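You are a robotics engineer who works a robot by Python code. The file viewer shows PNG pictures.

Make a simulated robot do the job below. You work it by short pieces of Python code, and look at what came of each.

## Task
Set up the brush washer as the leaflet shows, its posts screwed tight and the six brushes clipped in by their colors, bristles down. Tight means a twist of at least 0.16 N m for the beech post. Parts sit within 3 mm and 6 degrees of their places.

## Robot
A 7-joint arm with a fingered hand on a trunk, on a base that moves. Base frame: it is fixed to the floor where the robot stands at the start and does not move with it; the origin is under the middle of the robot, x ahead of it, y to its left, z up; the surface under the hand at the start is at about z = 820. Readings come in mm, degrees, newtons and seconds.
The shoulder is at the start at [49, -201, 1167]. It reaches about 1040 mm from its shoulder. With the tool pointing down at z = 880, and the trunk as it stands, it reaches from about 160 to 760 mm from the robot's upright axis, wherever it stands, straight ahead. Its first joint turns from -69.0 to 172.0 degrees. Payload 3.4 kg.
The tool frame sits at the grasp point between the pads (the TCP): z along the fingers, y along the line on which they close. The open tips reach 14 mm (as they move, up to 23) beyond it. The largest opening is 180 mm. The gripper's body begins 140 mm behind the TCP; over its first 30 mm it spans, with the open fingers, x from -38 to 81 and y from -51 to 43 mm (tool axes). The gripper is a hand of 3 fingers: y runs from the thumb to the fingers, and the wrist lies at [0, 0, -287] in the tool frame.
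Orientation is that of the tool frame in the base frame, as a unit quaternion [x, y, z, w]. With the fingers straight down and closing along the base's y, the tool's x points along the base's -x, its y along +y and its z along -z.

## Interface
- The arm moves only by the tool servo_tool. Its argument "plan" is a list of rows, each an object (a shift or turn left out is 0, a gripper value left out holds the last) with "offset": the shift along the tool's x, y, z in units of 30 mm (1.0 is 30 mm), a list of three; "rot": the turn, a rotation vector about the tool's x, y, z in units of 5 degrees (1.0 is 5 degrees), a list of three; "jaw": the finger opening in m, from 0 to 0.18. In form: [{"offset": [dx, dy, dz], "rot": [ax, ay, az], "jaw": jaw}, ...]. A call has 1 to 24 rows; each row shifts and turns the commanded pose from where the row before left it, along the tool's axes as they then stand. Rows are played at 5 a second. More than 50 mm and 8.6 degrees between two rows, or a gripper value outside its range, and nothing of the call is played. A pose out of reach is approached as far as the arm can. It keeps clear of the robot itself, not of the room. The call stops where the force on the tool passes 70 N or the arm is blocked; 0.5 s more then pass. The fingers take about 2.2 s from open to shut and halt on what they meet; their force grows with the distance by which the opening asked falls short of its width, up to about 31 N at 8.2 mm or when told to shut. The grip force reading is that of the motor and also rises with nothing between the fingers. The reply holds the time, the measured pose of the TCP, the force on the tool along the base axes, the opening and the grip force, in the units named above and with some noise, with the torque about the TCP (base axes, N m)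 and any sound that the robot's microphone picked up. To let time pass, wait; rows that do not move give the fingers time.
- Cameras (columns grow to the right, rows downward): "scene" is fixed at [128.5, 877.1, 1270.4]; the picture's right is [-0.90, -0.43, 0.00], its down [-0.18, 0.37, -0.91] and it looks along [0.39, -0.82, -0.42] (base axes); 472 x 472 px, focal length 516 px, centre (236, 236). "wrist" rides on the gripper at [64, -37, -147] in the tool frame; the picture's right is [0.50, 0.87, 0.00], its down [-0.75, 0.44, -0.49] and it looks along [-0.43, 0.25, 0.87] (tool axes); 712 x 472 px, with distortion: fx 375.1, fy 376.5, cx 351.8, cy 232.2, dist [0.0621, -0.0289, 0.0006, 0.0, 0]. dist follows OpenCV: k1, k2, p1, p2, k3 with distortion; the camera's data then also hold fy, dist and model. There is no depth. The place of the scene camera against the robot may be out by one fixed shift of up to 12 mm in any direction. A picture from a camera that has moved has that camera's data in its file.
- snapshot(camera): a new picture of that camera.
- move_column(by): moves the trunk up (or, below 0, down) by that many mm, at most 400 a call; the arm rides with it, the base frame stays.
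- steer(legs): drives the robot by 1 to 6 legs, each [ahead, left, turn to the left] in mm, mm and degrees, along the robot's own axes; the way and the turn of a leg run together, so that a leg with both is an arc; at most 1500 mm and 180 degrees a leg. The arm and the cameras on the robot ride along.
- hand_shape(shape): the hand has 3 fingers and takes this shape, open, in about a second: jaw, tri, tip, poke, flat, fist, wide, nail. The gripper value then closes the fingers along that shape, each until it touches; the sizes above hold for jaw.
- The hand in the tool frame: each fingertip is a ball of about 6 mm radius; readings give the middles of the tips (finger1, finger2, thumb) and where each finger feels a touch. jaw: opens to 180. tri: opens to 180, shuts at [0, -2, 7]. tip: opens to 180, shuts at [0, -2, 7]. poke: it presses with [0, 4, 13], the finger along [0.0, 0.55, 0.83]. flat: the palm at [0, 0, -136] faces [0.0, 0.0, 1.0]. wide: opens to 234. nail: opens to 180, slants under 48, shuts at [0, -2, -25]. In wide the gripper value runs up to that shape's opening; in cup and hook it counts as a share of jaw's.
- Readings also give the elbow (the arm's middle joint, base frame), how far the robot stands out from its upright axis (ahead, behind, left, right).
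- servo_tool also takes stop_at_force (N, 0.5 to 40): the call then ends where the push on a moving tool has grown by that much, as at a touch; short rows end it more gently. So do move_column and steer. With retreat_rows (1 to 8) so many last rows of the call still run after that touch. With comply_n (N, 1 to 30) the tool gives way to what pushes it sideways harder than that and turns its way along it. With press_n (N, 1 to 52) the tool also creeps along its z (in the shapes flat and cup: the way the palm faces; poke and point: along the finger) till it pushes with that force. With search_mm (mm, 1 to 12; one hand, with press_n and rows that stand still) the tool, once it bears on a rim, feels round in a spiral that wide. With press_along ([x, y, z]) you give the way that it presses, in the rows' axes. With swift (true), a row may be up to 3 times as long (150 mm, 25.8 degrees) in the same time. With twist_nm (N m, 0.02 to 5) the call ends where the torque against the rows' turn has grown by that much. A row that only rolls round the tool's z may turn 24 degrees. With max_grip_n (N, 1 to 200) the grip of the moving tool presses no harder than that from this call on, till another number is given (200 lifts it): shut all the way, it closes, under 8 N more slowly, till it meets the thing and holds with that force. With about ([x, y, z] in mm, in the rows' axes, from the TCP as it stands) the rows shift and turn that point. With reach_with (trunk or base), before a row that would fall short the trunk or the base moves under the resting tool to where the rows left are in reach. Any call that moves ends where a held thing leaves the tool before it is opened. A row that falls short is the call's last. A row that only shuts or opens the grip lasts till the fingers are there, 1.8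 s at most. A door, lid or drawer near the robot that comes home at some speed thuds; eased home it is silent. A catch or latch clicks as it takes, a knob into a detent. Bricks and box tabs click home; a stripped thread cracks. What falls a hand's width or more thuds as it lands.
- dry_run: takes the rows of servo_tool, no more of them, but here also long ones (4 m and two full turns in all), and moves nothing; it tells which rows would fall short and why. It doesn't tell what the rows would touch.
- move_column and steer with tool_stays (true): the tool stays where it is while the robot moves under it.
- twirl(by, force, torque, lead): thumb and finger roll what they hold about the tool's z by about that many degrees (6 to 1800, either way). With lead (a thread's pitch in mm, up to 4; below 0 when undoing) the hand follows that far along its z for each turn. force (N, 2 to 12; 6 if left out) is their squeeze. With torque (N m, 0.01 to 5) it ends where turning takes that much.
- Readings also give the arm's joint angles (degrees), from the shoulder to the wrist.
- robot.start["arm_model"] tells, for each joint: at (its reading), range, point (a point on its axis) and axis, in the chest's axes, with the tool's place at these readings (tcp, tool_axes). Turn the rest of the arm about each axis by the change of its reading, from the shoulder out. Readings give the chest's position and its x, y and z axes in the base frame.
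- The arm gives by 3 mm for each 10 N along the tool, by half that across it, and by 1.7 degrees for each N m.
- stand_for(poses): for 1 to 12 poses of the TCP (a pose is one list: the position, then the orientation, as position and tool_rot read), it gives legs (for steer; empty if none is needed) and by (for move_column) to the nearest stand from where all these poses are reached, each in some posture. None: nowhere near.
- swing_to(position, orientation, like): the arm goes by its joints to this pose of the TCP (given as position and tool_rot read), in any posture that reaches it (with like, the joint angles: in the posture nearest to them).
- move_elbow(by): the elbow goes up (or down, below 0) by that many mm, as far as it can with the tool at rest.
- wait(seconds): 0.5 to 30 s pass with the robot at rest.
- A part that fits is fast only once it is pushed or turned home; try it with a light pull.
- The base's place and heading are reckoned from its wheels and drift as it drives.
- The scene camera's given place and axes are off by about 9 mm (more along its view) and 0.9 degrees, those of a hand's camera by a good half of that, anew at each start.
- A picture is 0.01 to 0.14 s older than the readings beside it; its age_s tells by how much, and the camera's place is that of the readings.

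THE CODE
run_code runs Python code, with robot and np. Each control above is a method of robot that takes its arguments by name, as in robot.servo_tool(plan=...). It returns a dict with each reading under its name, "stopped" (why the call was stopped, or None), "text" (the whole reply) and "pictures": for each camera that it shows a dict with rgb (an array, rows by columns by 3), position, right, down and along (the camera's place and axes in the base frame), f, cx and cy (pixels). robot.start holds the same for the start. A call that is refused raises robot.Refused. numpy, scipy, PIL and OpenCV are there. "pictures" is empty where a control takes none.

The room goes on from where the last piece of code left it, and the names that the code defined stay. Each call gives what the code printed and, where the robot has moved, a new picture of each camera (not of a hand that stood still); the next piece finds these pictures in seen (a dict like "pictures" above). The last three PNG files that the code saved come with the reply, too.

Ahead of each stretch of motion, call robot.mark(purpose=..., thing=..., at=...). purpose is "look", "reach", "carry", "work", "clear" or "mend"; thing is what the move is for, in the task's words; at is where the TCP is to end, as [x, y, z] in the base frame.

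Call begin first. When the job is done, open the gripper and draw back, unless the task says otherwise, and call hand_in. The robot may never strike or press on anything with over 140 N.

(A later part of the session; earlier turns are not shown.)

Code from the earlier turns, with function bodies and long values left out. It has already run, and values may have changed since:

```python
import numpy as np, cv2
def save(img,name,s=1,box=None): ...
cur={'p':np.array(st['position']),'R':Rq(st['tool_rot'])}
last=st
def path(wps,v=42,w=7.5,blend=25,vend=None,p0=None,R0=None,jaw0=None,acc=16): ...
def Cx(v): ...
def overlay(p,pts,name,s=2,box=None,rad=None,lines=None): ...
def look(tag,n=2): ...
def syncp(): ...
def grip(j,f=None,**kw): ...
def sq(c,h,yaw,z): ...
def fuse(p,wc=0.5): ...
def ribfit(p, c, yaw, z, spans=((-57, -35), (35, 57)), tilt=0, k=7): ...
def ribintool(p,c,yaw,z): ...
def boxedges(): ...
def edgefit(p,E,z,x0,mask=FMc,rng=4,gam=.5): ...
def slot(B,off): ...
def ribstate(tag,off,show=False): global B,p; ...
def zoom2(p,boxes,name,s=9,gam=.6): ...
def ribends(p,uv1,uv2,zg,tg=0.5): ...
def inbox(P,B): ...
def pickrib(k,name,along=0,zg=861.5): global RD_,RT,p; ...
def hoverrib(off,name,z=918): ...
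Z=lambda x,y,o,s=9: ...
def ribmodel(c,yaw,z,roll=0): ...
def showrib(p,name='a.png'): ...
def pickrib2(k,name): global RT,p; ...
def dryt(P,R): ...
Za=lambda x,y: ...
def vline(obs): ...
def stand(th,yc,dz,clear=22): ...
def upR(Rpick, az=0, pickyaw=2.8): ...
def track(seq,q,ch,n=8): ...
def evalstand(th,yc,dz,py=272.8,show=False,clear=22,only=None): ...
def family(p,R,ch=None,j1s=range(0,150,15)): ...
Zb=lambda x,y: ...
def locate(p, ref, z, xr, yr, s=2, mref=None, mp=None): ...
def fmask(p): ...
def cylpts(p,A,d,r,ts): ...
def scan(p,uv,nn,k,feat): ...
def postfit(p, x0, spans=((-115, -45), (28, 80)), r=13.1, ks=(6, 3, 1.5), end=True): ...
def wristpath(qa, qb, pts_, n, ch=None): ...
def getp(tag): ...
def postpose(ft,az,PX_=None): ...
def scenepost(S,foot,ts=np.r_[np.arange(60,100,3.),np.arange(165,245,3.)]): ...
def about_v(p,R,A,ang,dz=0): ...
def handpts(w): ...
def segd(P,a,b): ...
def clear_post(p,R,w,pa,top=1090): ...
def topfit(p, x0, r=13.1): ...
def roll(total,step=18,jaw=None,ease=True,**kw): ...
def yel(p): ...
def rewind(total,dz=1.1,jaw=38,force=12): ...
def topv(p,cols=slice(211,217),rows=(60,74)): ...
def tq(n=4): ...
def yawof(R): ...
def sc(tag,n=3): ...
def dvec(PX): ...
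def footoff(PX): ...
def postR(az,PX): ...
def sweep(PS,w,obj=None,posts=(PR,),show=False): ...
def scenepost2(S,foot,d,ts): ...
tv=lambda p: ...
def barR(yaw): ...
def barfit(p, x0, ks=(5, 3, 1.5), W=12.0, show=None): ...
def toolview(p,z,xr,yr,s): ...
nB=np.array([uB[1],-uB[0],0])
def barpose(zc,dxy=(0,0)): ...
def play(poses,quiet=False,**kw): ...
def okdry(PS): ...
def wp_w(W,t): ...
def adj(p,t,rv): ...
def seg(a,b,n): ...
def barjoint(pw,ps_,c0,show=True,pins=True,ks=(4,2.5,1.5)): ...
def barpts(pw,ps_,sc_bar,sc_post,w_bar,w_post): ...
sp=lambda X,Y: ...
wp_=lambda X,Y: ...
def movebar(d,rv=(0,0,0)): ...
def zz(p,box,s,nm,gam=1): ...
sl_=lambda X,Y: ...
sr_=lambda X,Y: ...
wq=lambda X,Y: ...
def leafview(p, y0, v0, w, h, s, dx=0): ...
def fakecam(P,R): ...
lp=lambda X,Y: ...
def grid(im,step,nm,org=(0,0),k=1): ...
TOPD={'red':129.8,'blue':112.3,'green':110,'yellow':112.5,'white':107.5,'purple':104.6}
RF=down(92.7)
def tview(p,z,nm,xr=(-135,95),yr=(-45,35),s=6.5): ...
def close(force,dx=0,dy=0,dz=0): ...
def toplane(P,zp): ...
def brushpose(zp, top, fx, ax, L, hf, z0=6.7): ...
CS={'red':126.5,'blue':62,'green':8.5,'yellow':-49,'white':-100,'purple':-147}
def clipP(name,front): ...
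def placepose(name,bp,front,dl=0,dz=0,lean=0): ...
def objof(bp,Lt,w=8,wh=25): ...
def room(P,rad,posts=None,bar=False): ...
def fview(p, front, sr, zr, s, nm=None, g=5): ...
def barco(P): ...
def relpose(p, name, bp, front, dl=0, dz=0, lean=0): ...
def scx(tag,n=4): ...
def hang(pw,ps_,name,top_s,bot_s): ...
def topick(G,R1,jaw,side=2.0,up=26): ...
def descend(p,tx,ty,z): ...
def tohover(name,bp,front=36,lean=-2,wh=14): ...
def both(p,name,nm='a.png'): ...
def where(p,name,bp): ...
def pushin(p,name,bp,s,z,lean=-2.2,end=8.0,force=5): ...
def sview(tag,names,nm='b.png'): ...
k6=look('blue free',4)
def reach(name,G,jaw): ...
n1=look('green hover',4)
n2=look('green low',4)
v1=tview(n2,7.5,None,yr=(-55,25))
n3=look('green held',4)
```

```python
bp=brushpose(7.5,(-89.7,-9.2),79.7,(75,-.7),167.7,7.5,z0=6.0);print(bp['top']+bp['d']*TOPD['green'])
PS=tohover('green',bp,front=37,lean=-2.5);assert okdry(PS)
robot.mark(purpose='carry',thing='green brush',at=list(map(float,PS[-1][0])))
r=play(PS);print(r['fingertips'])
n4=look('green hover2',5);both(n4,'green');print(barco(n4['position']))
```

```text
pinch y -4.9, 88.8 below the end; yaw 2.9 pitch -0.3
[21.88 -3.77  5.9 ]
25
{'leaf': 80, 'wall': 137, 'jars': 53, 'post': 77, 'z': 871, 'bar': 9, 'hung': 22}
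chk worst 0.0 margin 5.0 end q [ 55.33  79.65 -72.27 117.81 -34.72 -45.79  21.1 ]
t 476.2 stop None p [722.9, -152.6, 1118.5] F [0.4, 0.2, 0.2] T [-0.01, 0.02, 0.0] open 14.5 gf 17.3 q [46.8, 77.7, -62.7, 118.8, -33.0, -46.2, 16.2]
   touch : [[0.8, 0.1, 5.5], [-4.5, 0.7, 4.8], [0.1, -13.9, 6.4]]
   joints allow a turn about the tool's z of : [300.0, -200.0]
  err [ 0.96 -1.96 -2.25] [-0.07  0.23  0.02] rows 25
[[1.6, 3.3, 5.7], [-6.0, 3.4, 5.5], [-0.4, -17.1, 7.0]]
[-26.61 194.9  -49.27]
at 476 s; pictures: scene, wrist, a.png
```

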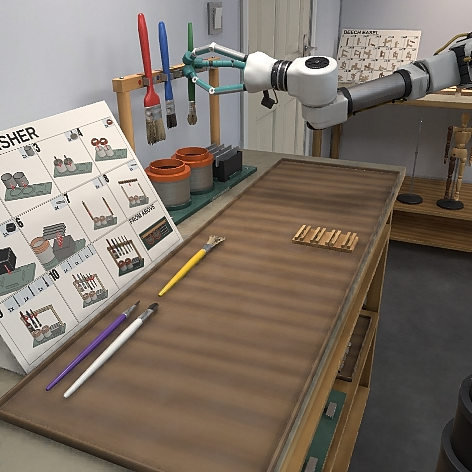

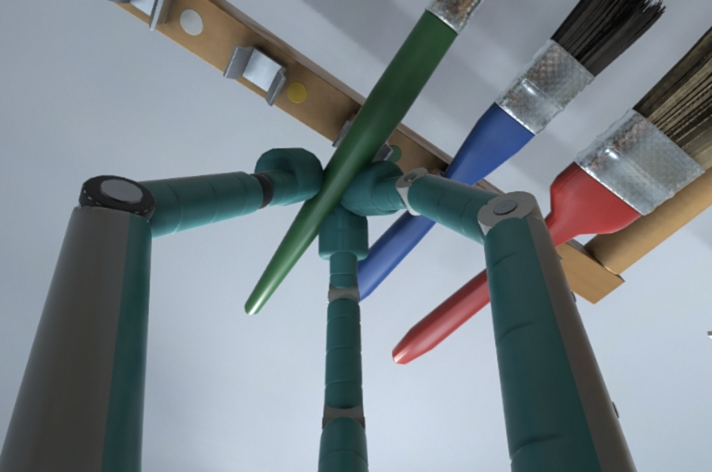

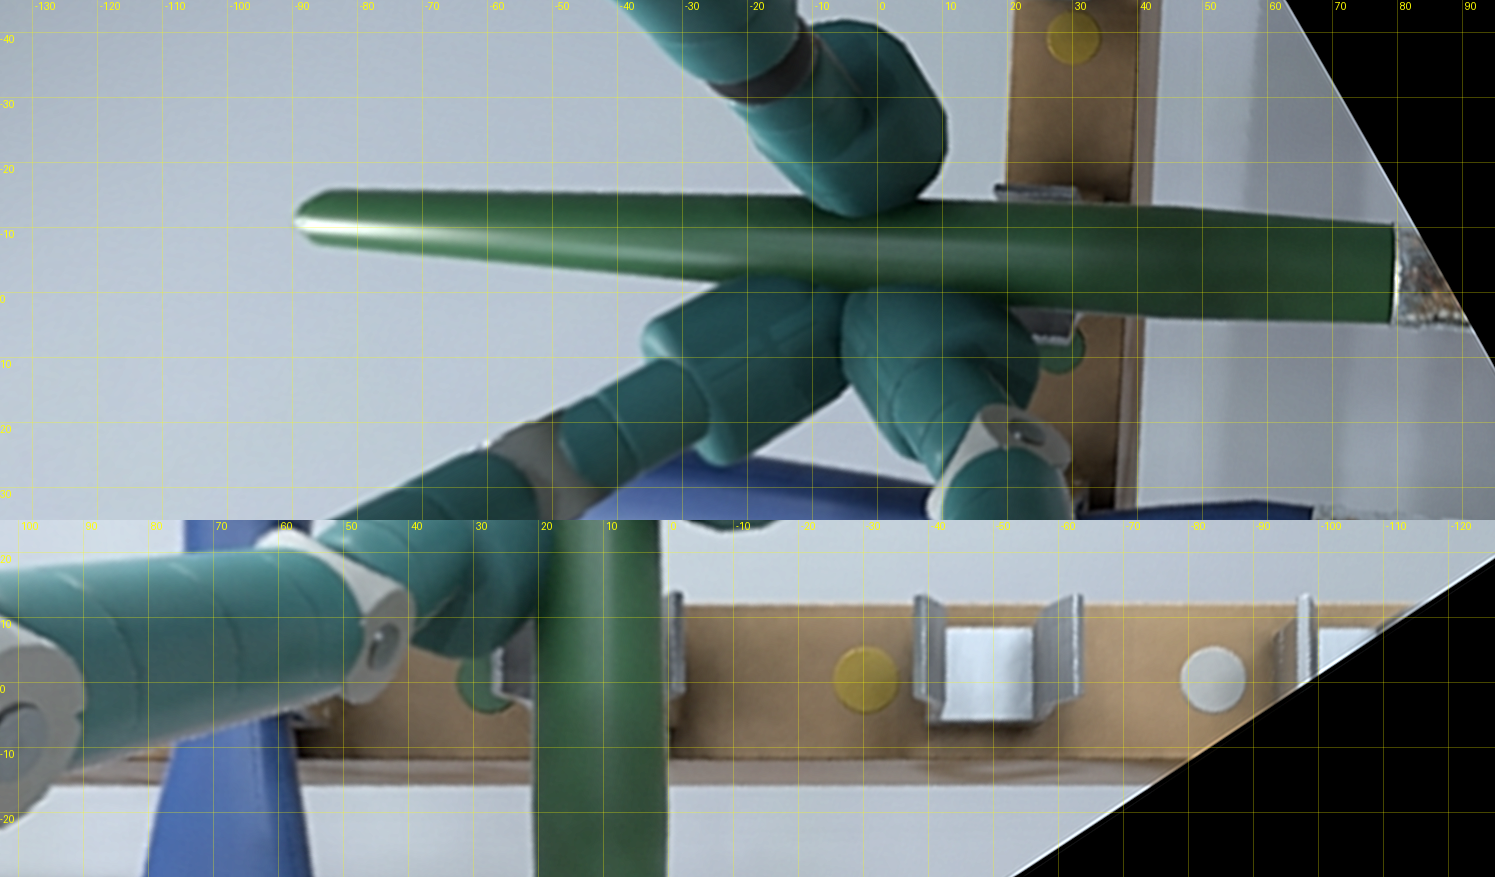

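```python
bp=brushpose(7.5,(-89.6,-11),79.4,(75,-3.1),167.7,7.5,z0=6.0);where(n4,'green',bp)
r=pushin(n4,'green',bp,8.2,.7,lean=-2.5,end=9.4)
n5=look('green in',4);both(n5,'green');where(n5,'green',bp)
```

```text
pinch y -7.0, 89.1 below the end; yaw 2.6 pitch -0.6
clip point [ 3.94 36.65 -1.63] lean fwd 2.0 side -0.3
t 479.0 stop stopped in row 10: the force on the tool changed by as much as was asked; the commanded pose now lies on the row's line, as far along as the tool got p [747.1, -148.8, 1122.7] F [0.6, 0.1, 0.4] T [0.01, 0.0, -0.02] open 14.2 gf 17.2 q [50.6, 74.3, -64.5, 115.0, -31.8, -45.1, 14.7]
   touch : [[0.9, -0.1, 5.9], [-5.4, -0.4, 6.6], [-0.1, -15.6, 7.1]]
   joints allow a turn about the tool's z of : [310.0, -200.0]
   heard : snap
   stopped in row 10 : the force on the tool changed by as much as was asked; the commanded pose now lies on the row's line, as far along as the tool got
STOPPED stopped in row 10: the force on the tool changed by as much as was asked; the commanded pose now lies on the row's line, as far along as the tool got
[[1.6, 3.3, 5.7], [-6.8, 2.1, 5.8], [-0.4, -17.1, 7.0]]
clip point [ 8.26 12.39  1.51] lean fwd 2.4 side -0.0
at 479 s; pictures: scene, wrist, a.png
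```

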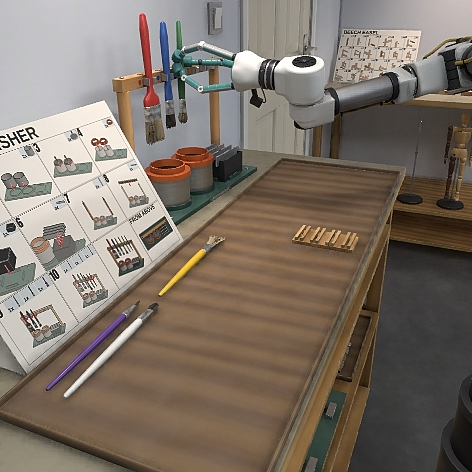

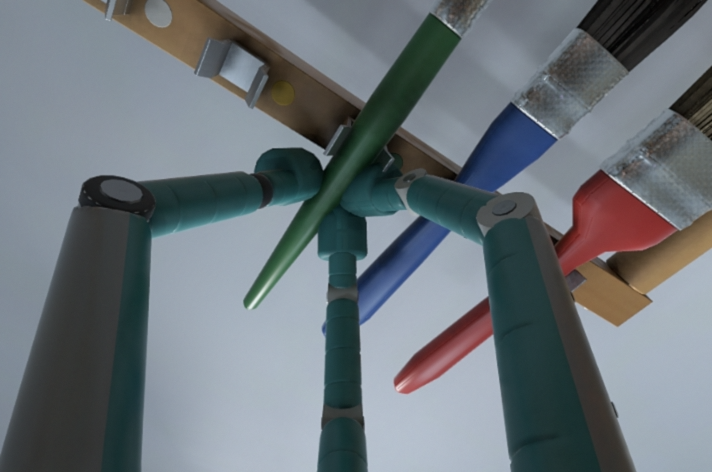

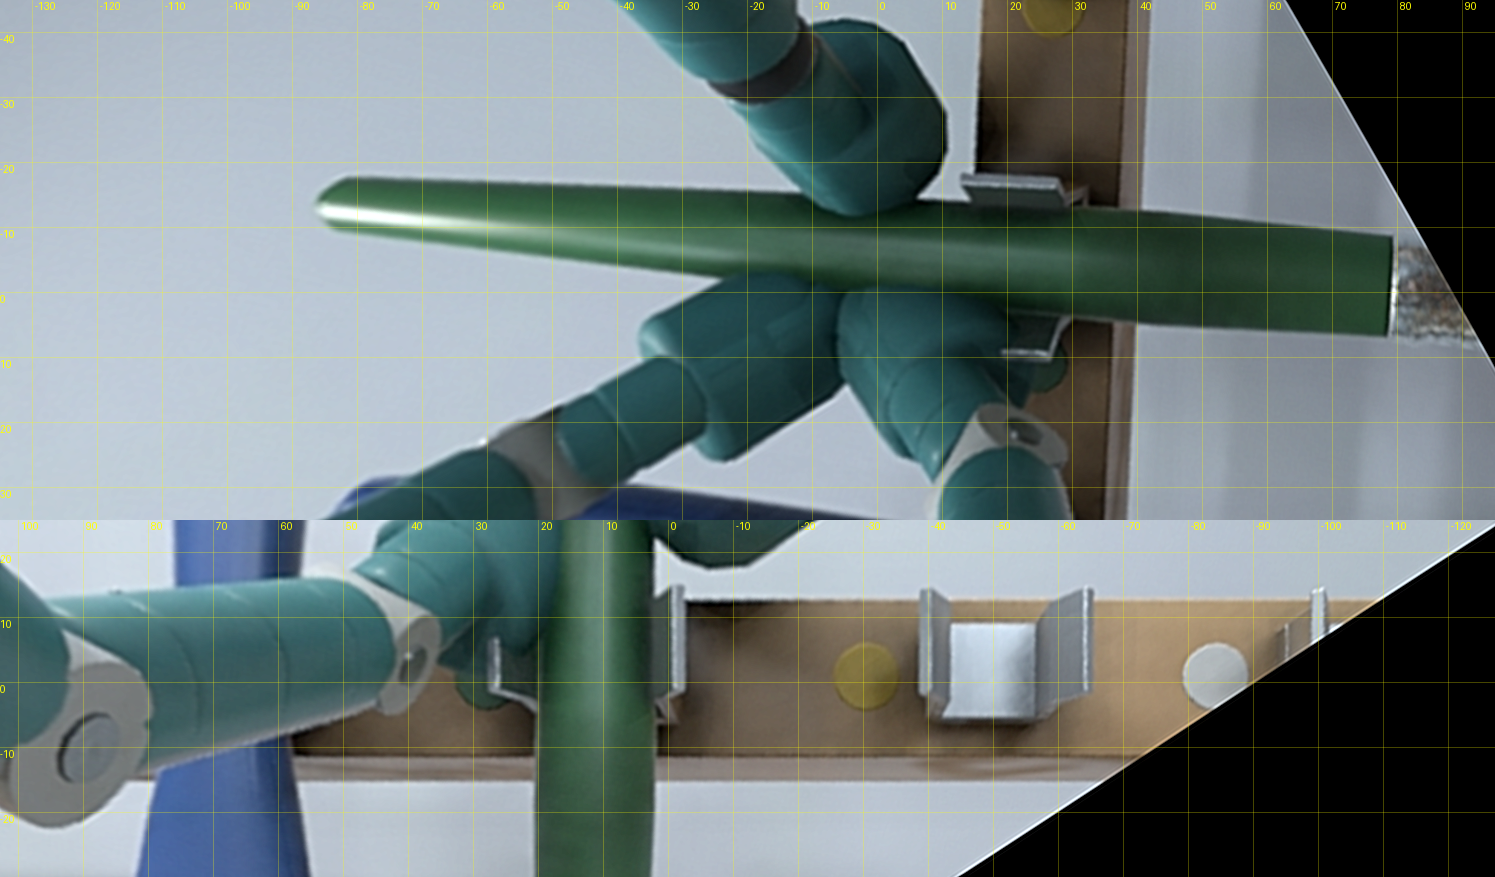

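```python
import inspect
p=look('g_in',4);both(p,'green');where(p,'green',bp);print(last['text'])
```

```text
clip point [ 8.26 12.39  1.51] lean fwd 2.4 side -0.0
time_s: 479.0
position: [747.1, -148.8, 1122.7]
tool_rot: [-0.009, 0.689, -0.025, 0.725]
force: [0.6, 0.1, 0.4]
wrist_torque: [0.01, 0.0, -0.02]
opening: 14.2
gripper_force: 17.2
shape: jaw
fingertips: [[1.6, 3.3, 5.7], [-6.8, 2.1, 5.8], [-0.4, -17.1, 7.0]]
touch: [[0.9, -0.1, 5.9], [-5.4, -0.4, 6.6], [-0.1, -15.6, 7.1]]
joint angles: [50.6, 74.3, -64.5, 115.0, -31.8, -45.1, 14.7]
elbow: [181.9, -365.3, 1120.0]
joints allow a turn about the tool's z of: [310.0, -200.0]
trunk travel left (down, up): [-307.0, 236.0]
robot x, y, heading: [8.7, 191.7, 2.5]
stands out: [735.0, 274.0, 266.0, 647.0]
chest position: [34.6, 182.9, 1200.6]
chest axes: [[0.9967, 0.0424, -0.0687], [-0.0421, 0.9991, 0.0056], [0.0689, -0.0027, 0.9976]]
heard: snap
stopped in row 10: the force on the tool changed by as much as was asked; the commanded pose now lies on the row's line, as far along as the tool got
at 479 s; pictures: a.png
```

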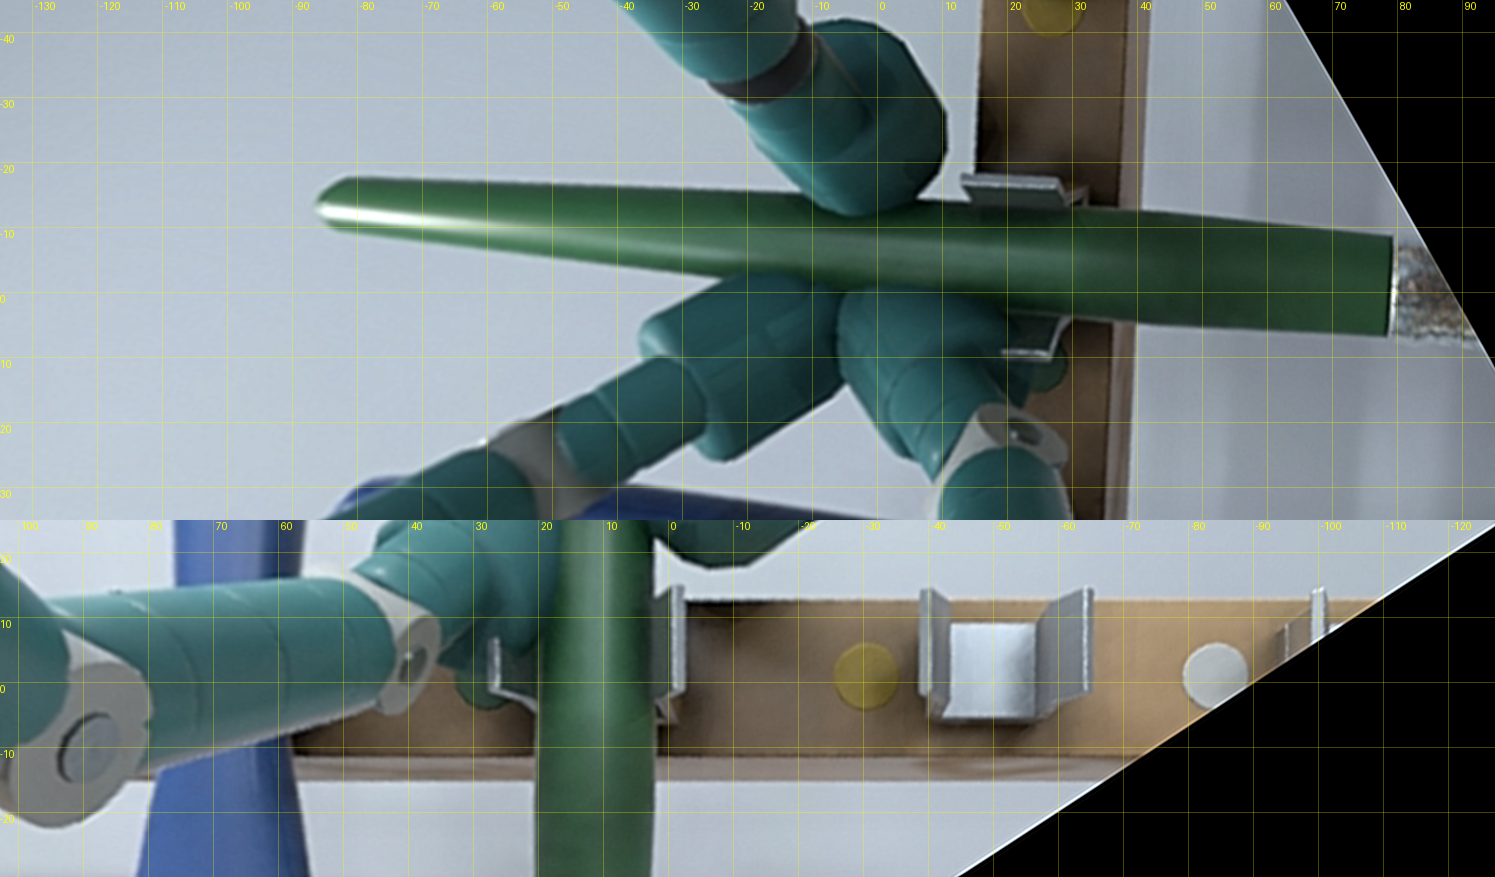

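```python
P0=cur['p'].copy()
robot.mark(purpose='work',thing='green brush',at=list(map(float,P0+nB*3.4)))
r=play([(P0+nB*k,cur['R']) for k in (0.9,1.7,2.4,3.0,3.4)],stop_at_force=4);print(r['text'])
p=look('g_in2',4);both(p,'green');where(p,'green',bp)
```

```text
t 480.1 stop None p [749.0, -148.2, 1121.5] F [-2.6, 0.0, 2.1] T [-0.08, -0.04, -0.07] open 14.4 gf 17.0 q [50.8, 73.9, -64.5, 114.7, -31.7, -45.0, 14.3]
   touch : [[1.2, -1.2, 6.1], [-5.0, -0.2, 6.2], [0.0, -14.6, 7.0]]
   joints allow a turn about the tool's z of : [310.0, -200.0]
  err [-1.5   0.67 -1.2 ] [-0.08 -0.08 -0.08] rows 5
time_s: 480.1
position: [749.0, -148.2, 1121.5]
tool_rot: [-0.009, 0.688, -0.026, 0.725]
force: [-2.6, 0.0, 2.1]
wrist_torque: [-0.08, -0.04, -0.07]
opening: 14.4
gripper_force: 17.0
shape: jaw
fingertips: [[0.9, 3.0, 6.4], [-6.8, 2.1, 5.8], [-0.4, -17.1, 7.0]]
touch: [[1.2, -1.2, 6.1], [-5.0, -0.2, 6.2], [0.0, -14.6, 7.0]]
joint angles: [50.8, 73.9, -64.5, 114.7, -31.7, -45.0, 14.3]
elbow: [184.2, -365.8, 1117.0]
joints allow a turn about the tool's z of: [310.0, -200.0]
trunk travel left (down, up): [-307.0, 236.0]
robot x, y, heading: [8.7, 191.7, 2.5]
stands out: [737.0, 275.0, 266.0, 647.0]
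chest position: [34.1, 183.5, 1199.6]
chest axes: [[0.9968, 0.0422, -0.0679], [-0.0419, 0.9991, 0.0056], [0.0681, -0.0027, 0.9977]]
clip point [ 8.98 10.06  1.01] lean fwd 2.5 side -0.1
at 480 s; pictures: scene, wrist, a.png
```

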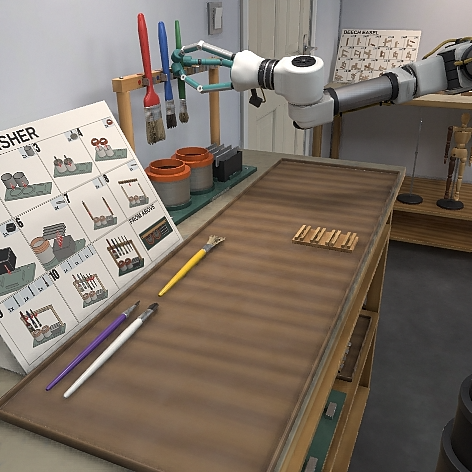

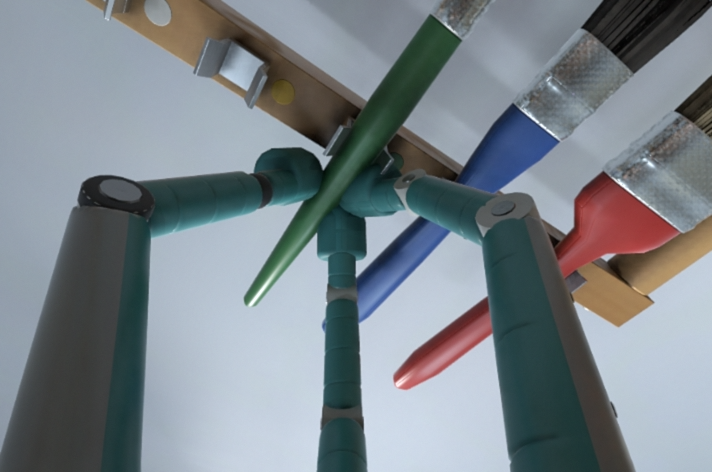

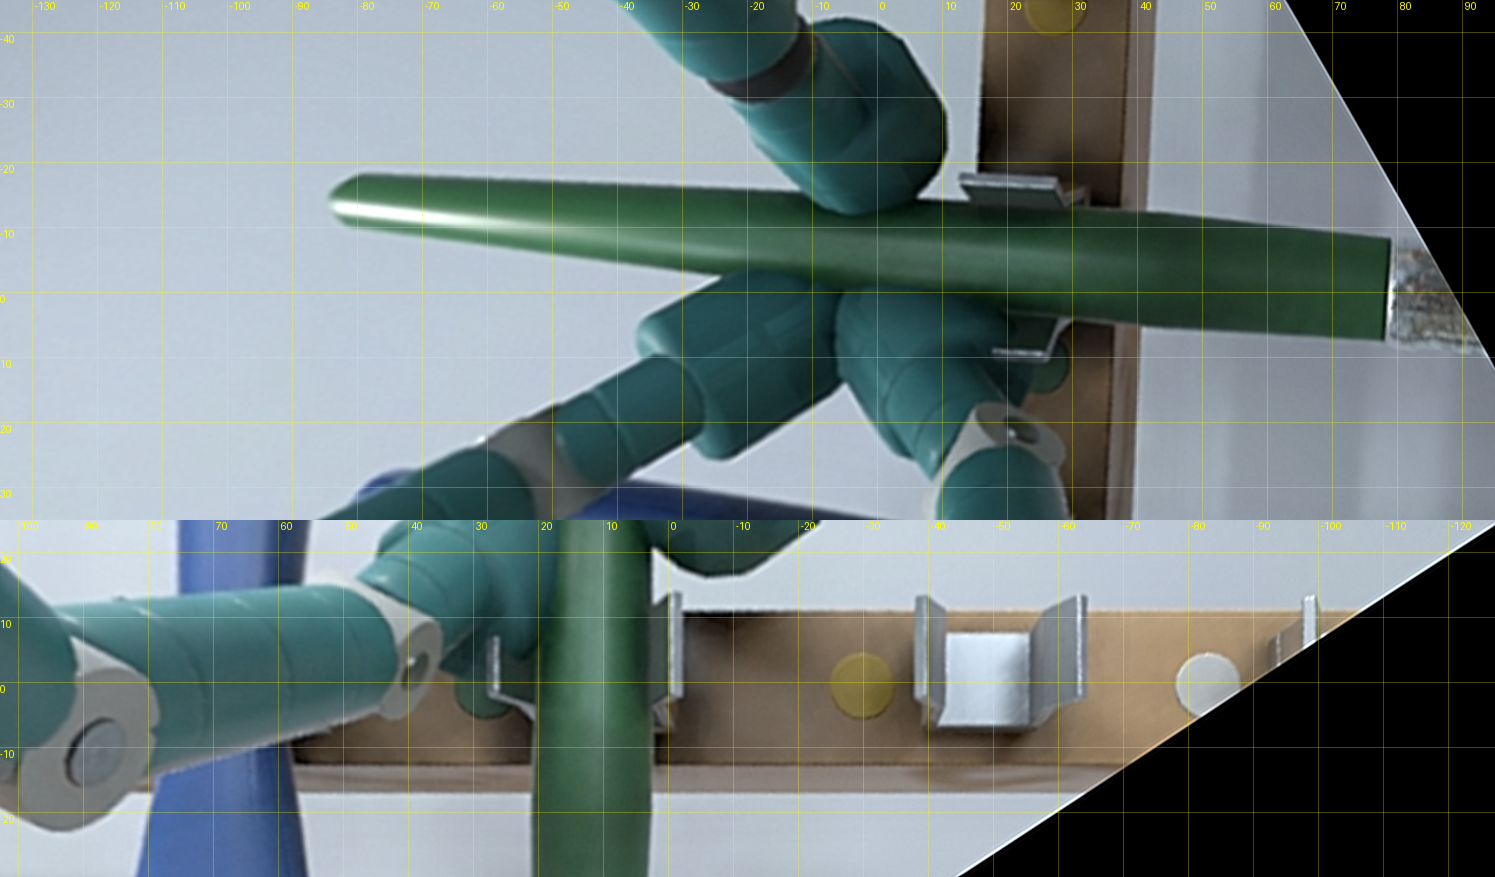

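```python
robot.mark(purpose='clear',thing='green brush',at=list(map(float,cur['p'])))
r=grip(40);print(r['text'])
p=look('g_rel',4);both(p,'green');S=sview('g_rel_s',['red','blue','green']);HUNG=['red','blue','green']
```

```text
t 482.1 stop None p [749.5, -147.8, 1121.0] F [-0.7, 1.1, 0.6] T [-0.04, -0.02, 0.0] open 40.4 gf 0.1 q [50.7, 73.9, -64.5, 114.7, -31.7, -45.0, 14.5]
   mean force : [-0.73, -0.02, 0.66]
   joints allow a turn about the tool's z of : [310.0, -200.0]
  err [-1.    1.07 -1.7 ] [-0.   -0.08  0.  ] rows 1
  tips [[23.1, 13.3, 7.9], [-21.9, 13.4, 6.7], [-0.4, -27.4, 6.7]]
time_s: 482.1
position: [749.5, -147.8, 1121.0]
tool_rot: [-0.009, 0.688, -0.025, 0.725]
force: [-0.7, 1.1, 0.6]
mean force: [-0.73, -0.02, 0.66]
wrist_torque: [-0.04, -0.02, 0.0]
opening: 40.4
gripper_force: 0.1
shape: jaw
fingertips: [[23.1, 13.3, 7.9], [-21.9, 13.4, 6.7], [-0.4, -27.4, 6.7]]
joint angles: [50.7, 73.9, -64.5, 114.7, -31.7, -45.0, 14.5]
elbow: [178.6, -367.6, 1119.7]
joints allow a turn about the tool's z of: [310.0, -200.0]
trunk travel left (down, up): [-307.0, 236.0]
robot x, y, heading: [8.7, 191.7, 2.5]
stands out: [740.0, 274.0, 266.0, 647.0]
chest position: [35.5, 184.3, 1199.3]
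chest axes: [[0.9967, 0.0423, -0.0688], [-0.0421, 0.9991, 0.0055], [0.0689, -0.0026, 0.9976]]
at 482 s; pictures: scene, wrist, a.png, b.png
```

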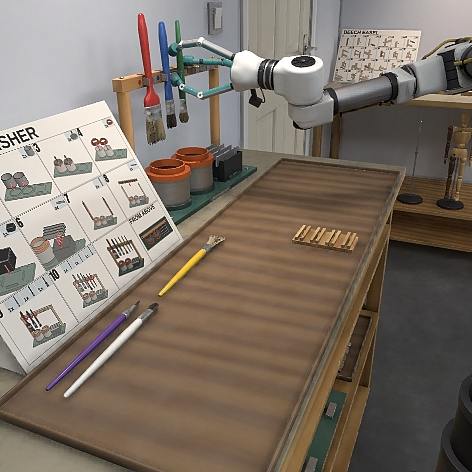

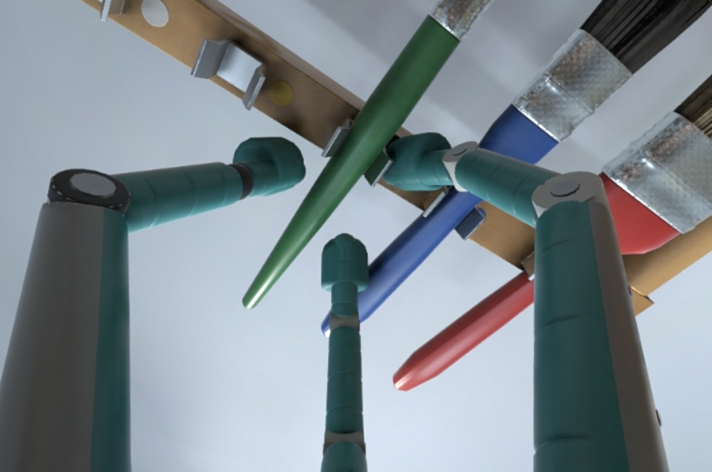

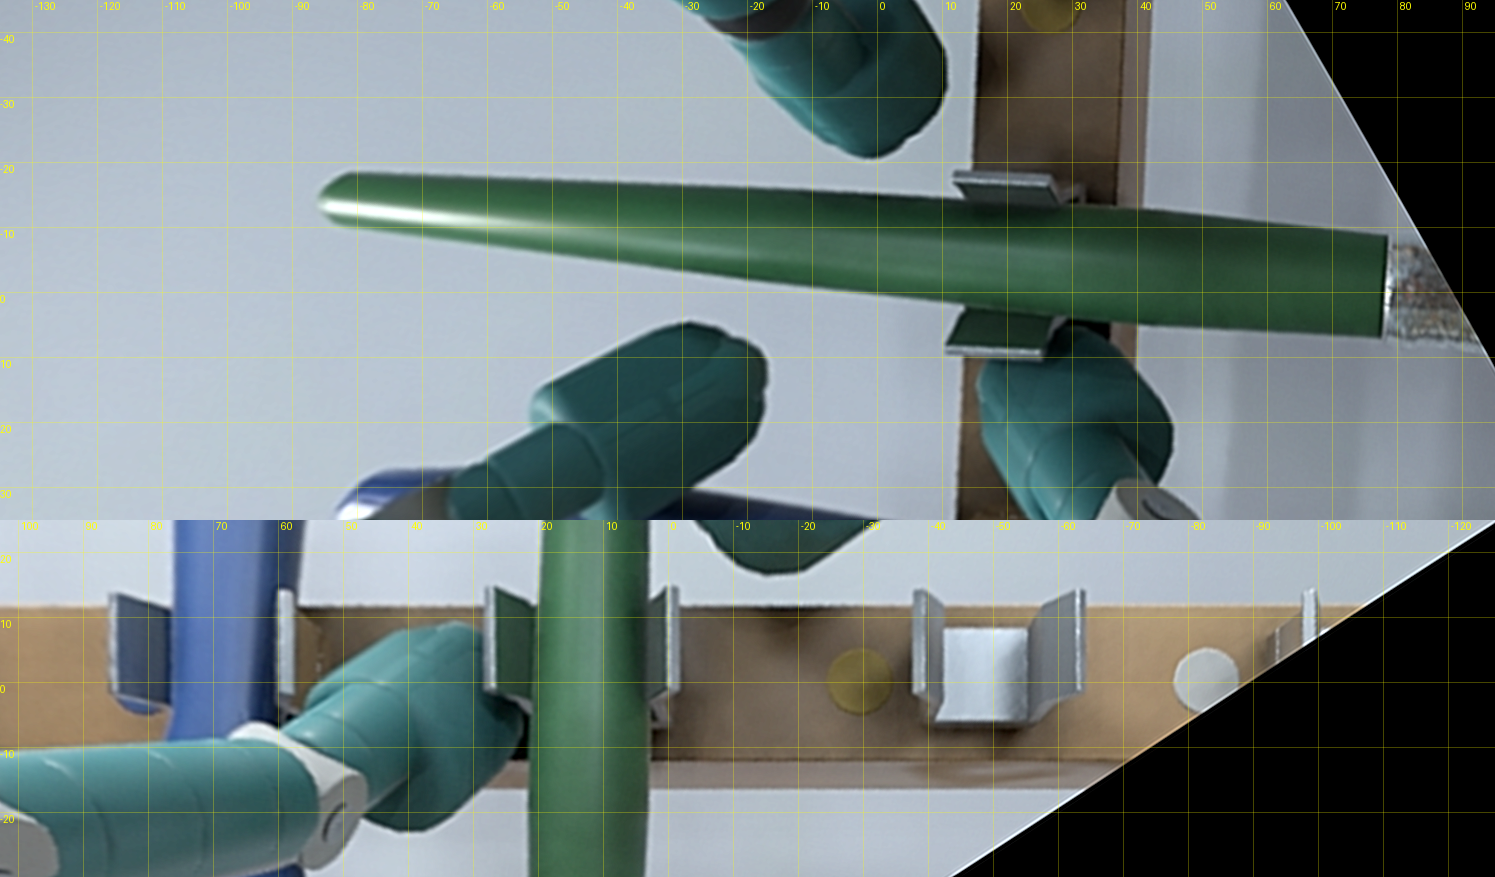

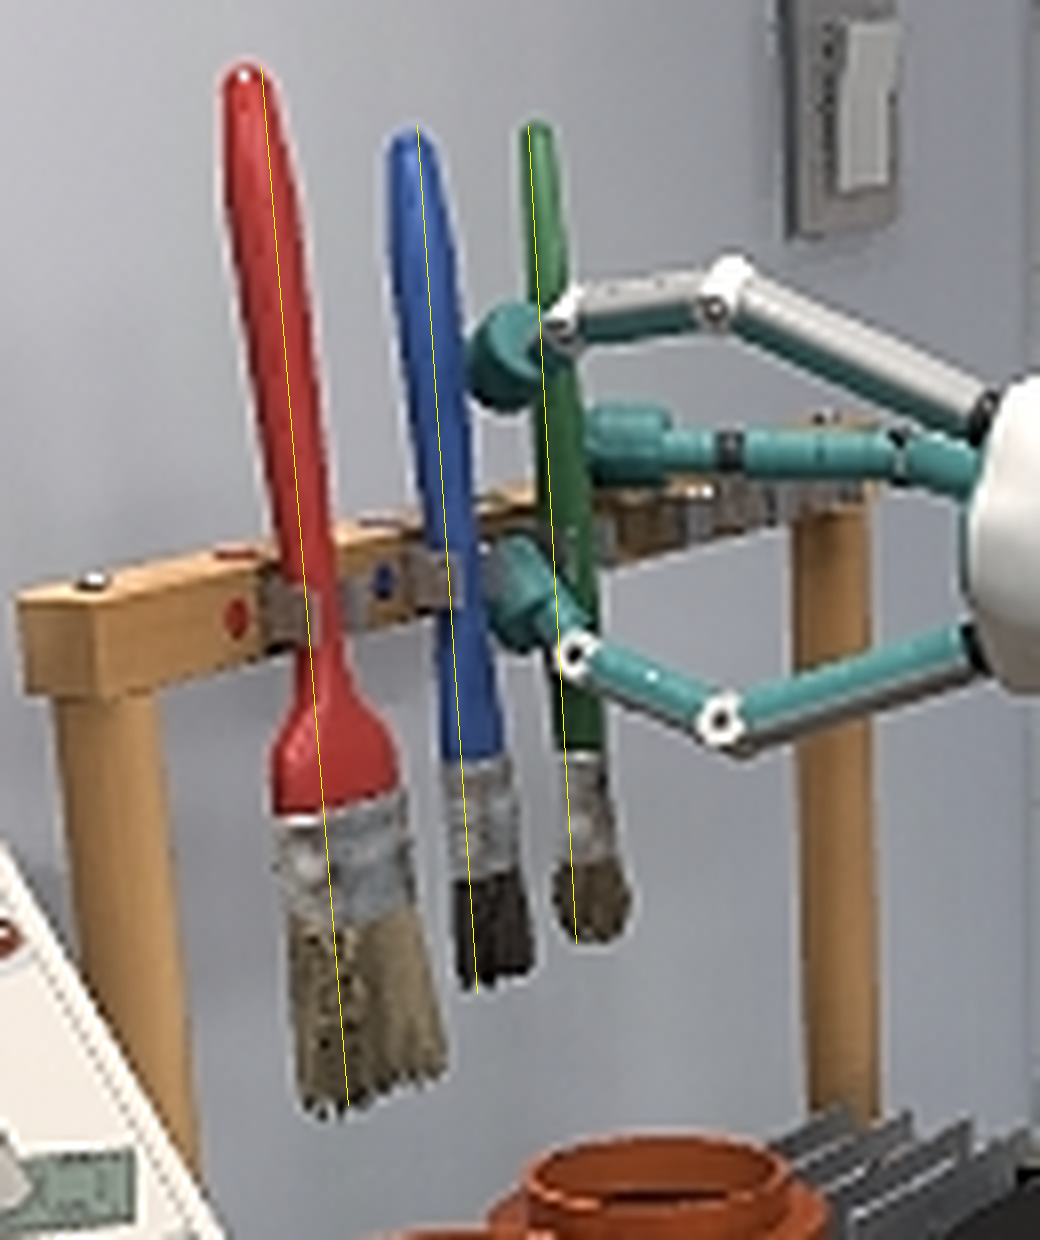

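```python
r=reach('yellow',np.array([540,202,840.5]),40)
p=look('y_hov',4);tview(p,p['tp'][2]-832,'a.png');print(p['tp'],yawof(p['Rt']))
```

```text
21 [[17.0, 27.0, 24.0], [18.0, 49.0, 25.0], [39.0, 62.0, 24.0], [75.0, 68.0, 23.0]]
{'leaf': 42, 'wall': 155, 'jars': 139, 'post': 70, 'z': 854, 'bar': 25, 'hung': 25}
t 487.3 stop None p [537.9, 204.2, 866.1] F [-0.4, -0.1, -0.4] T [0.03, 0.02, -0.03] open 40.4 gf 0.1 q [88.3, 27.7, -90.6, 113.0, 83.9, -88.9, -95.1]
   joints allow a turn about the tool's z of : [270.0, -70.0]
  err [-2.1  2.2 -0.4] [ 0.17 -0.16  0.22] rows 21
[538.06 204.01 865.56] 92.9000765963566
at 487 s; pictures: scene, wrist, a.png
```

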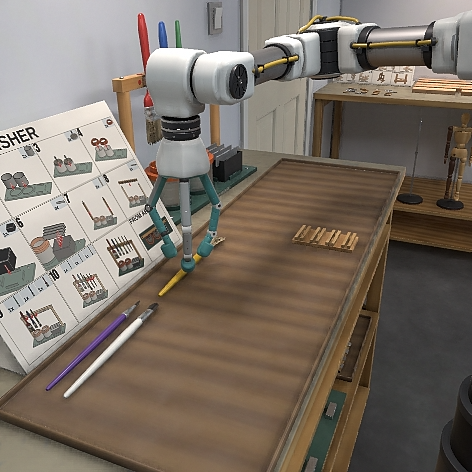

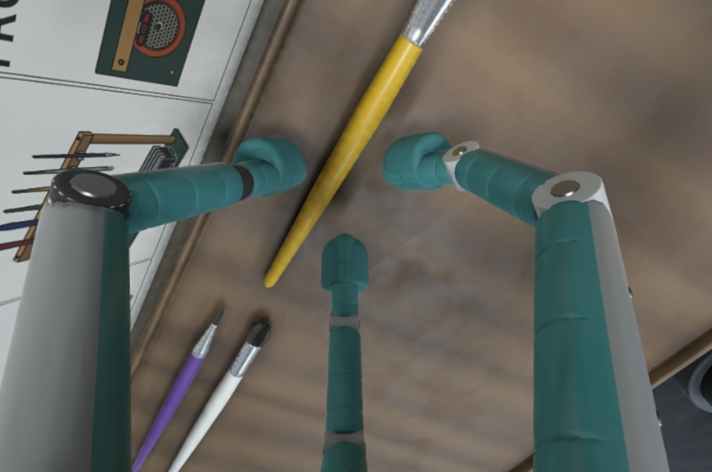

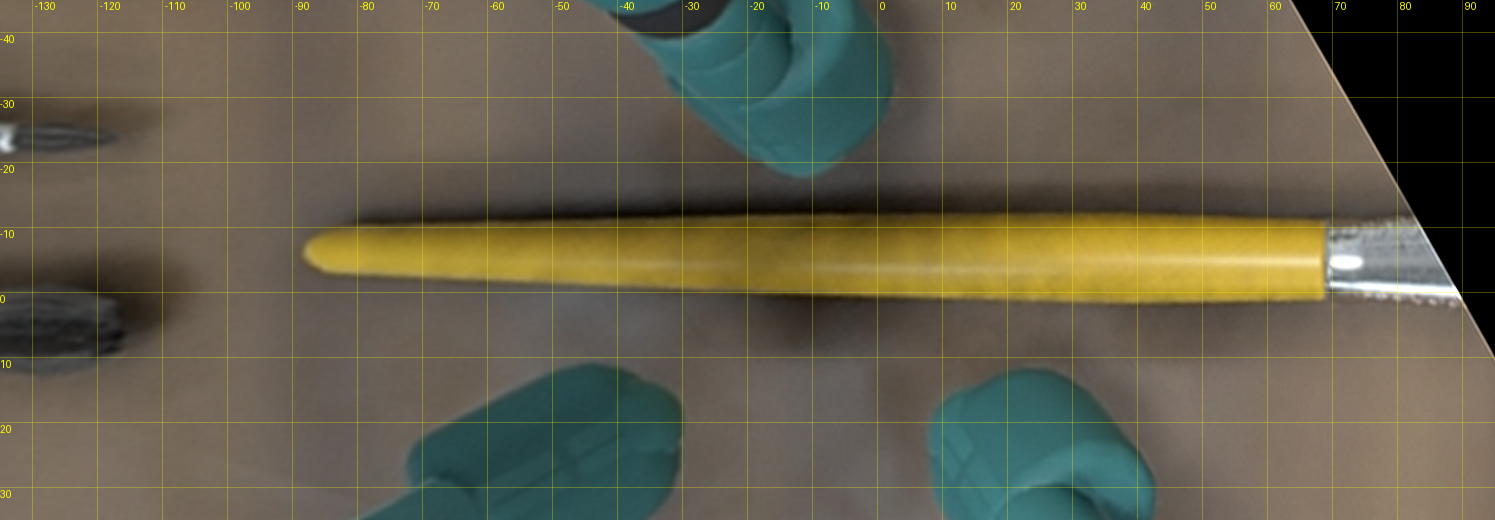

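```python
robot.mark(purpose='reach',thing='yellow brush',at=[539.,203.,839.5])
r=descend(p,1.0,-0.6,839.6);print(r['force'],r['stopped'])
if not r['stopped']:
    r=close(17);print(r['text'])
p=look('y_gr',4);tview(p,7.5,'a.png');print(p['tp'])
```

```text
t 489.0 stop None p [539.1, 202.7, 840.6] F [-0.4, 0.8, 0.1] T [0.0, 0.0, 0.01] open 40.4 gf 0.0 q [86.2, 27.7, -92.0, 112.2, 81.2, -87.3, -95.7]
   joints allow a turn about the tool's z of : [270.0, -70.0]
  err [-1.55  1.67  0.06] [ 0.17 -0.16  0.22] rows 6
[-0.4, 0.8, 0.1] None
t 491.0 stop None p [538.9, 202.7, 840.5] F [1.1, -0.6, -0.4] T [-0.02, -0.02, 0.02] open 11.6 gf 17.0 q [86.2, 27.7, -92.0, 112.2, 81.2, -87.3, -95.7]
   mean force : [0.07, -0.15, 0.2]
   touch : [[0.5, 3.5, 6.7], [-3.9, 3.2, 6.4], [0.5, -10.2, 7.1]]
   joints allow a turn about the tool's z of : [270.0, -70.0]
  err [-1.75  1.67 -0.04] [ 0.17 -0.16  0.22] rows 3
  tips [[3.1, 5.1, 6.5], [-5.3, 4.3, 4.7], [0.3, -13.9, 6.2]]
time_s: 491.0
position: [538.9, 202.7, 840.5]
tool_rot: [0.725, -0.689, 0.0, -0.002]
force: [1.1, -0.6, -0.4]
mean force: [0.07, -0.15, 0.2]
wrist_torque: [-0.02, -0.02, 0.02]
opening: 11.6
gripper_force: 17.0
shape: jaw
fingertips: [[3.1, 5.1, 6.5], [-5.3, 4.3, 4.7], [0.3, -13.9, 6.2]]
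touch: [[0.5, 3.5, 6.7], [-3.9, 3.2, 6.4], [0.5, -10.2, 7.1]]
joint angles: [86.2, 27.7, -92.0, 112.2, 81.2, -87.3, -95.7]
elbow: [420.5, -142.3, 1149.7]
joints allow a turn about the tool's z of: [270.0, -70.0]
trunk travel left (down, up): [-307.0, 236.0]
robot x, y, heading: [8.7, 191.7, 2.5]
stands out: [597.0, 273.0, 266.0, 418.0]
chest position: [35.5, 187.9, 1199.4]
chest axes: [[0.9966, 0.0422, -0.0705], [-0.0421, 0.9991, 0.003], [0.0705, 0.0, 0.9975]]
[539.31 202.2  840.73]
at 491 s; pictures: scene, wrist, a.png
```

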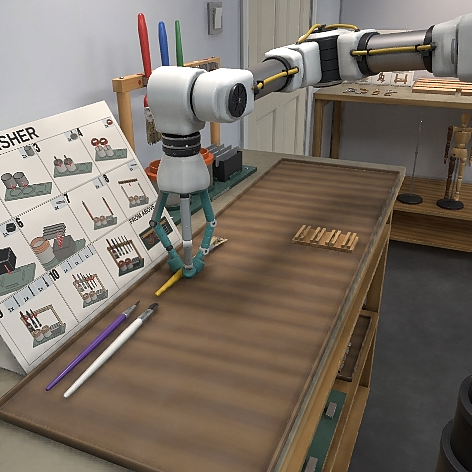

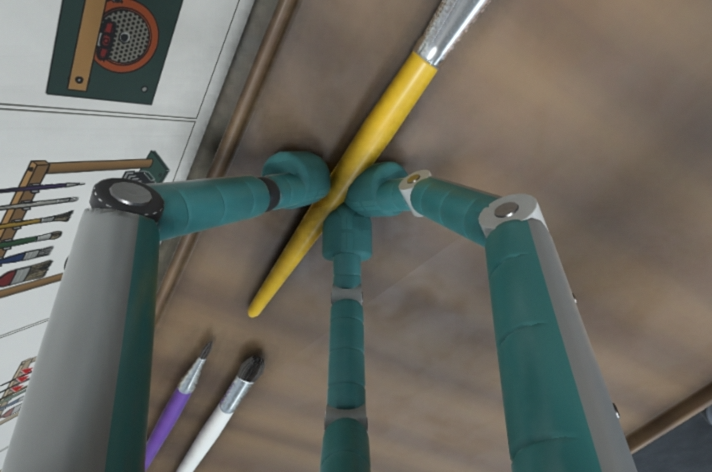

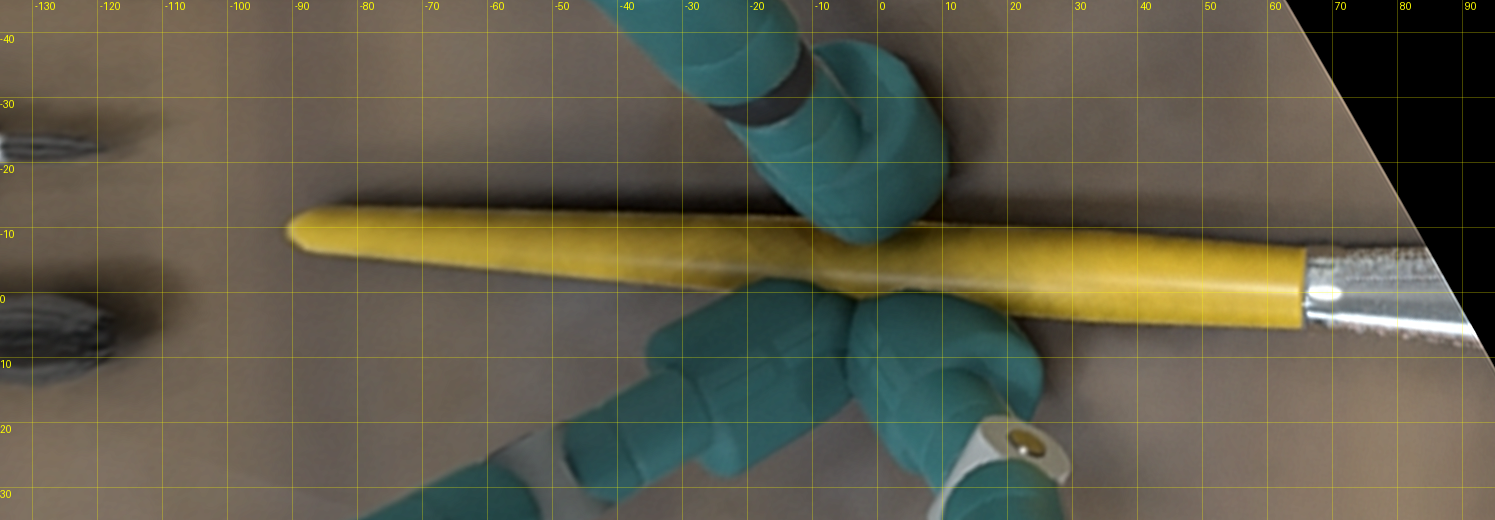

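```python
CS['yellow']=-48.5
bp=brushpose(7.5,np.array([-91,-9.6]),65.7,np.array([65.5,-0.6]),157.0,3,z0=7.3)
PS=tohover('yellow',bp,front=37,lean=-2.5,wh=18)
assert okdry(PS)
robot.mark(purpose='carry',thing='yellow brush',at=list(map(float,PS[-1][0])))
r=play(PS);print(r['fingertips'])
p=look('y_h',4);both(p,'yellow');where(p,'yellow',bp)
```

```text
pinch y -4.4, 91.2 below the end; yaw 3.3 pitch -0.2
24
{'leaf': 64, 'wall': 140, 'jars': 52, 'post': 90, 'z': 871, 'bar': 9, 'hung': 28}
chk worst 0.0 margin 4.4 end q [ 54.78  85.39 -71.96 112.76 -41.13 -37.94  31.24]
t 497.0 stop None p [718.3, -206.8, 1118.0] F [0.3, 0.6, -1.0] T [-0.06, 0.01, -0.01] open 11.6 gf 17.3 q [50.2, 84.9, -67.1, 114.4, -39.5, -38.9, 28.6]
   touch : [[1.3, 1.5, 5.4], None, [-0.8, -10.8, 6.9]]
   joints allow a turn about the tool's z of : [140.0, -200.0]
  err [-1.2   0.67 -2.06] [0.28 0.06 0.36] rows 24
[[2.8, 4.1, 7.8], [-5.3, 4.3, 4.7], [0.3, -13.9, 6.2]]
clip point [-47.89  38.31  -2.25] lean fwd 2.4 side 0.3
at 497 s; pictures: scene, wrist, a.png
```

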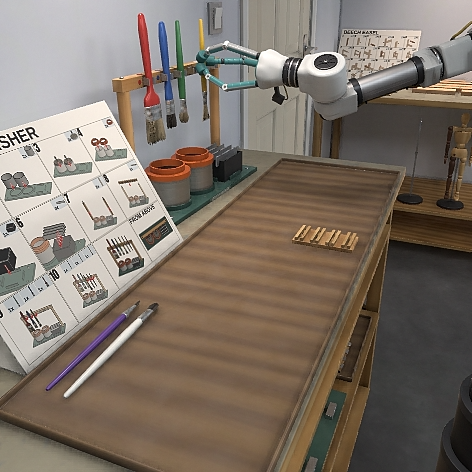

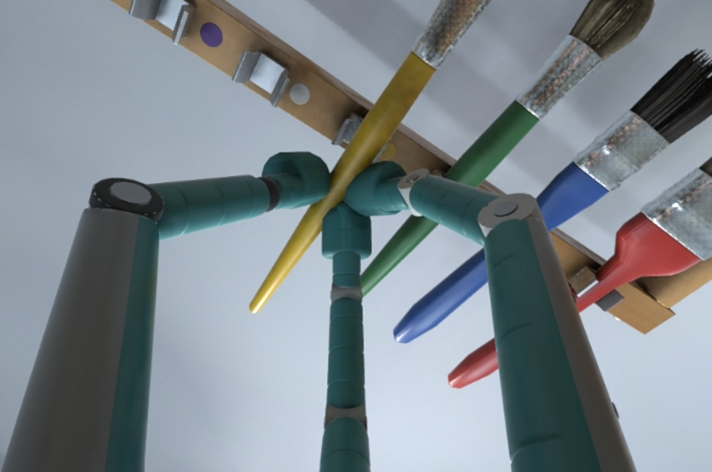

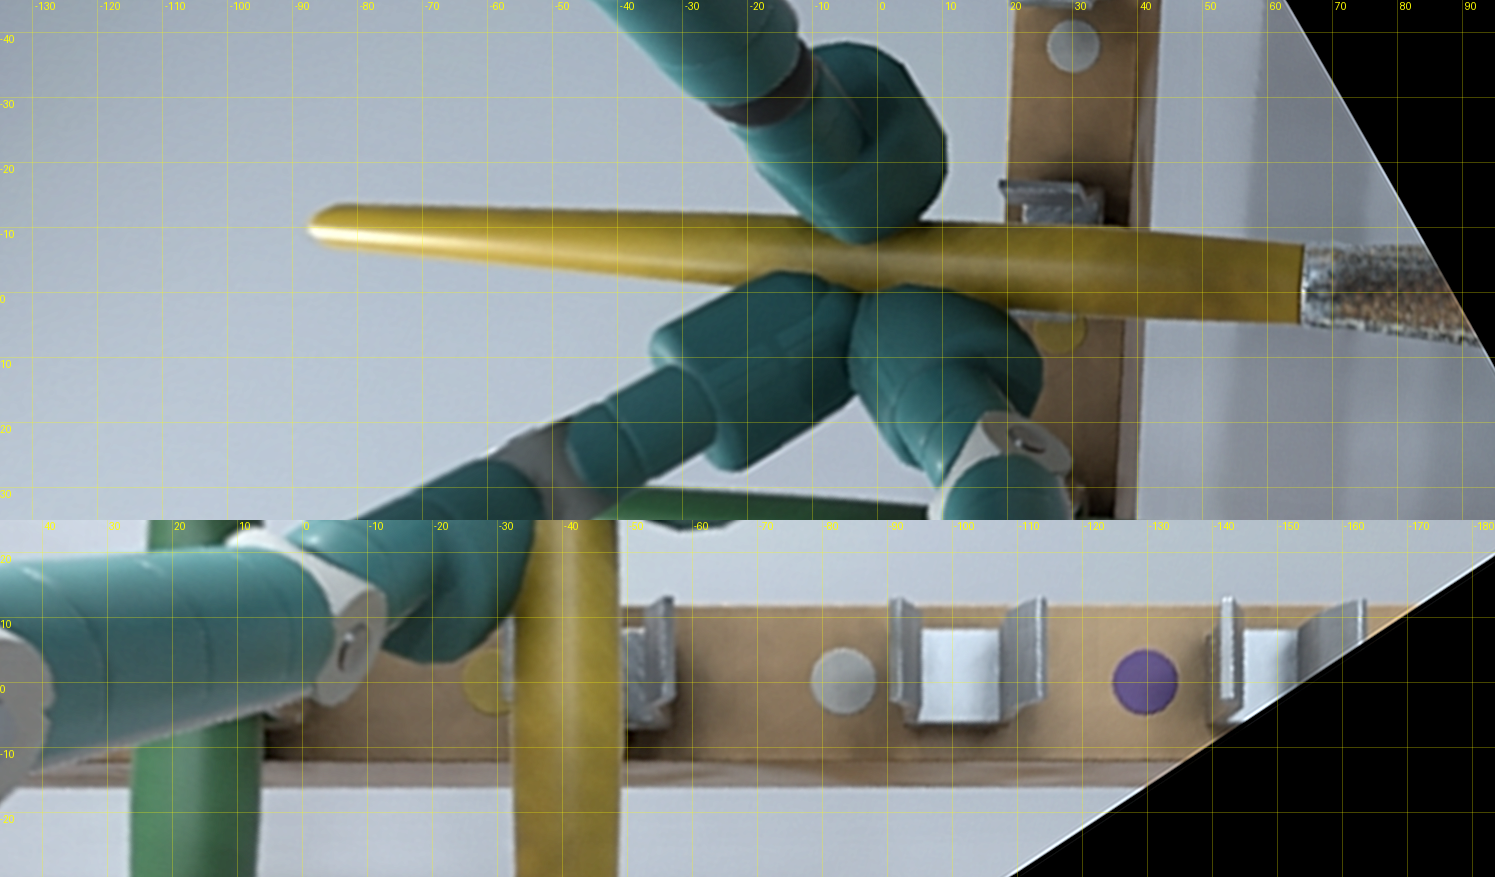

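```python
bp=brushpose(7.5,np.array([-87.7,-9.9]),65.3,np.array([65.2,-1.3]),157.0,3,z0=7.3)
c=where(p,'yellow',bp);cam=barco(p['position']);print(cam)
for mid in (-43.9,-102.4,-152.6): print(cam[0]+(mid-cam[0])*(cam[1]-21)/cam[1])
S=scx('y_h_s');d=p['Rt']@bp['d'];T=p['tp']+p['Rt']@bp['top'];overlay(S,[],'b.png',s=8,box=(130,5,260,160),lines=[[T,T+d*225]])
```

```text
pinch y -5.0, 91.5 below the end; yaw 2.7 pitch -2.5
clip point [-48.7   39.18  -1.98] lean fwd 0.1 side -0.3
[-81.93 197.83 -50.21]
-47.93703299850718
-100.22712107876356
-145.09827358523995
at 497 s; pictures: b.png
```

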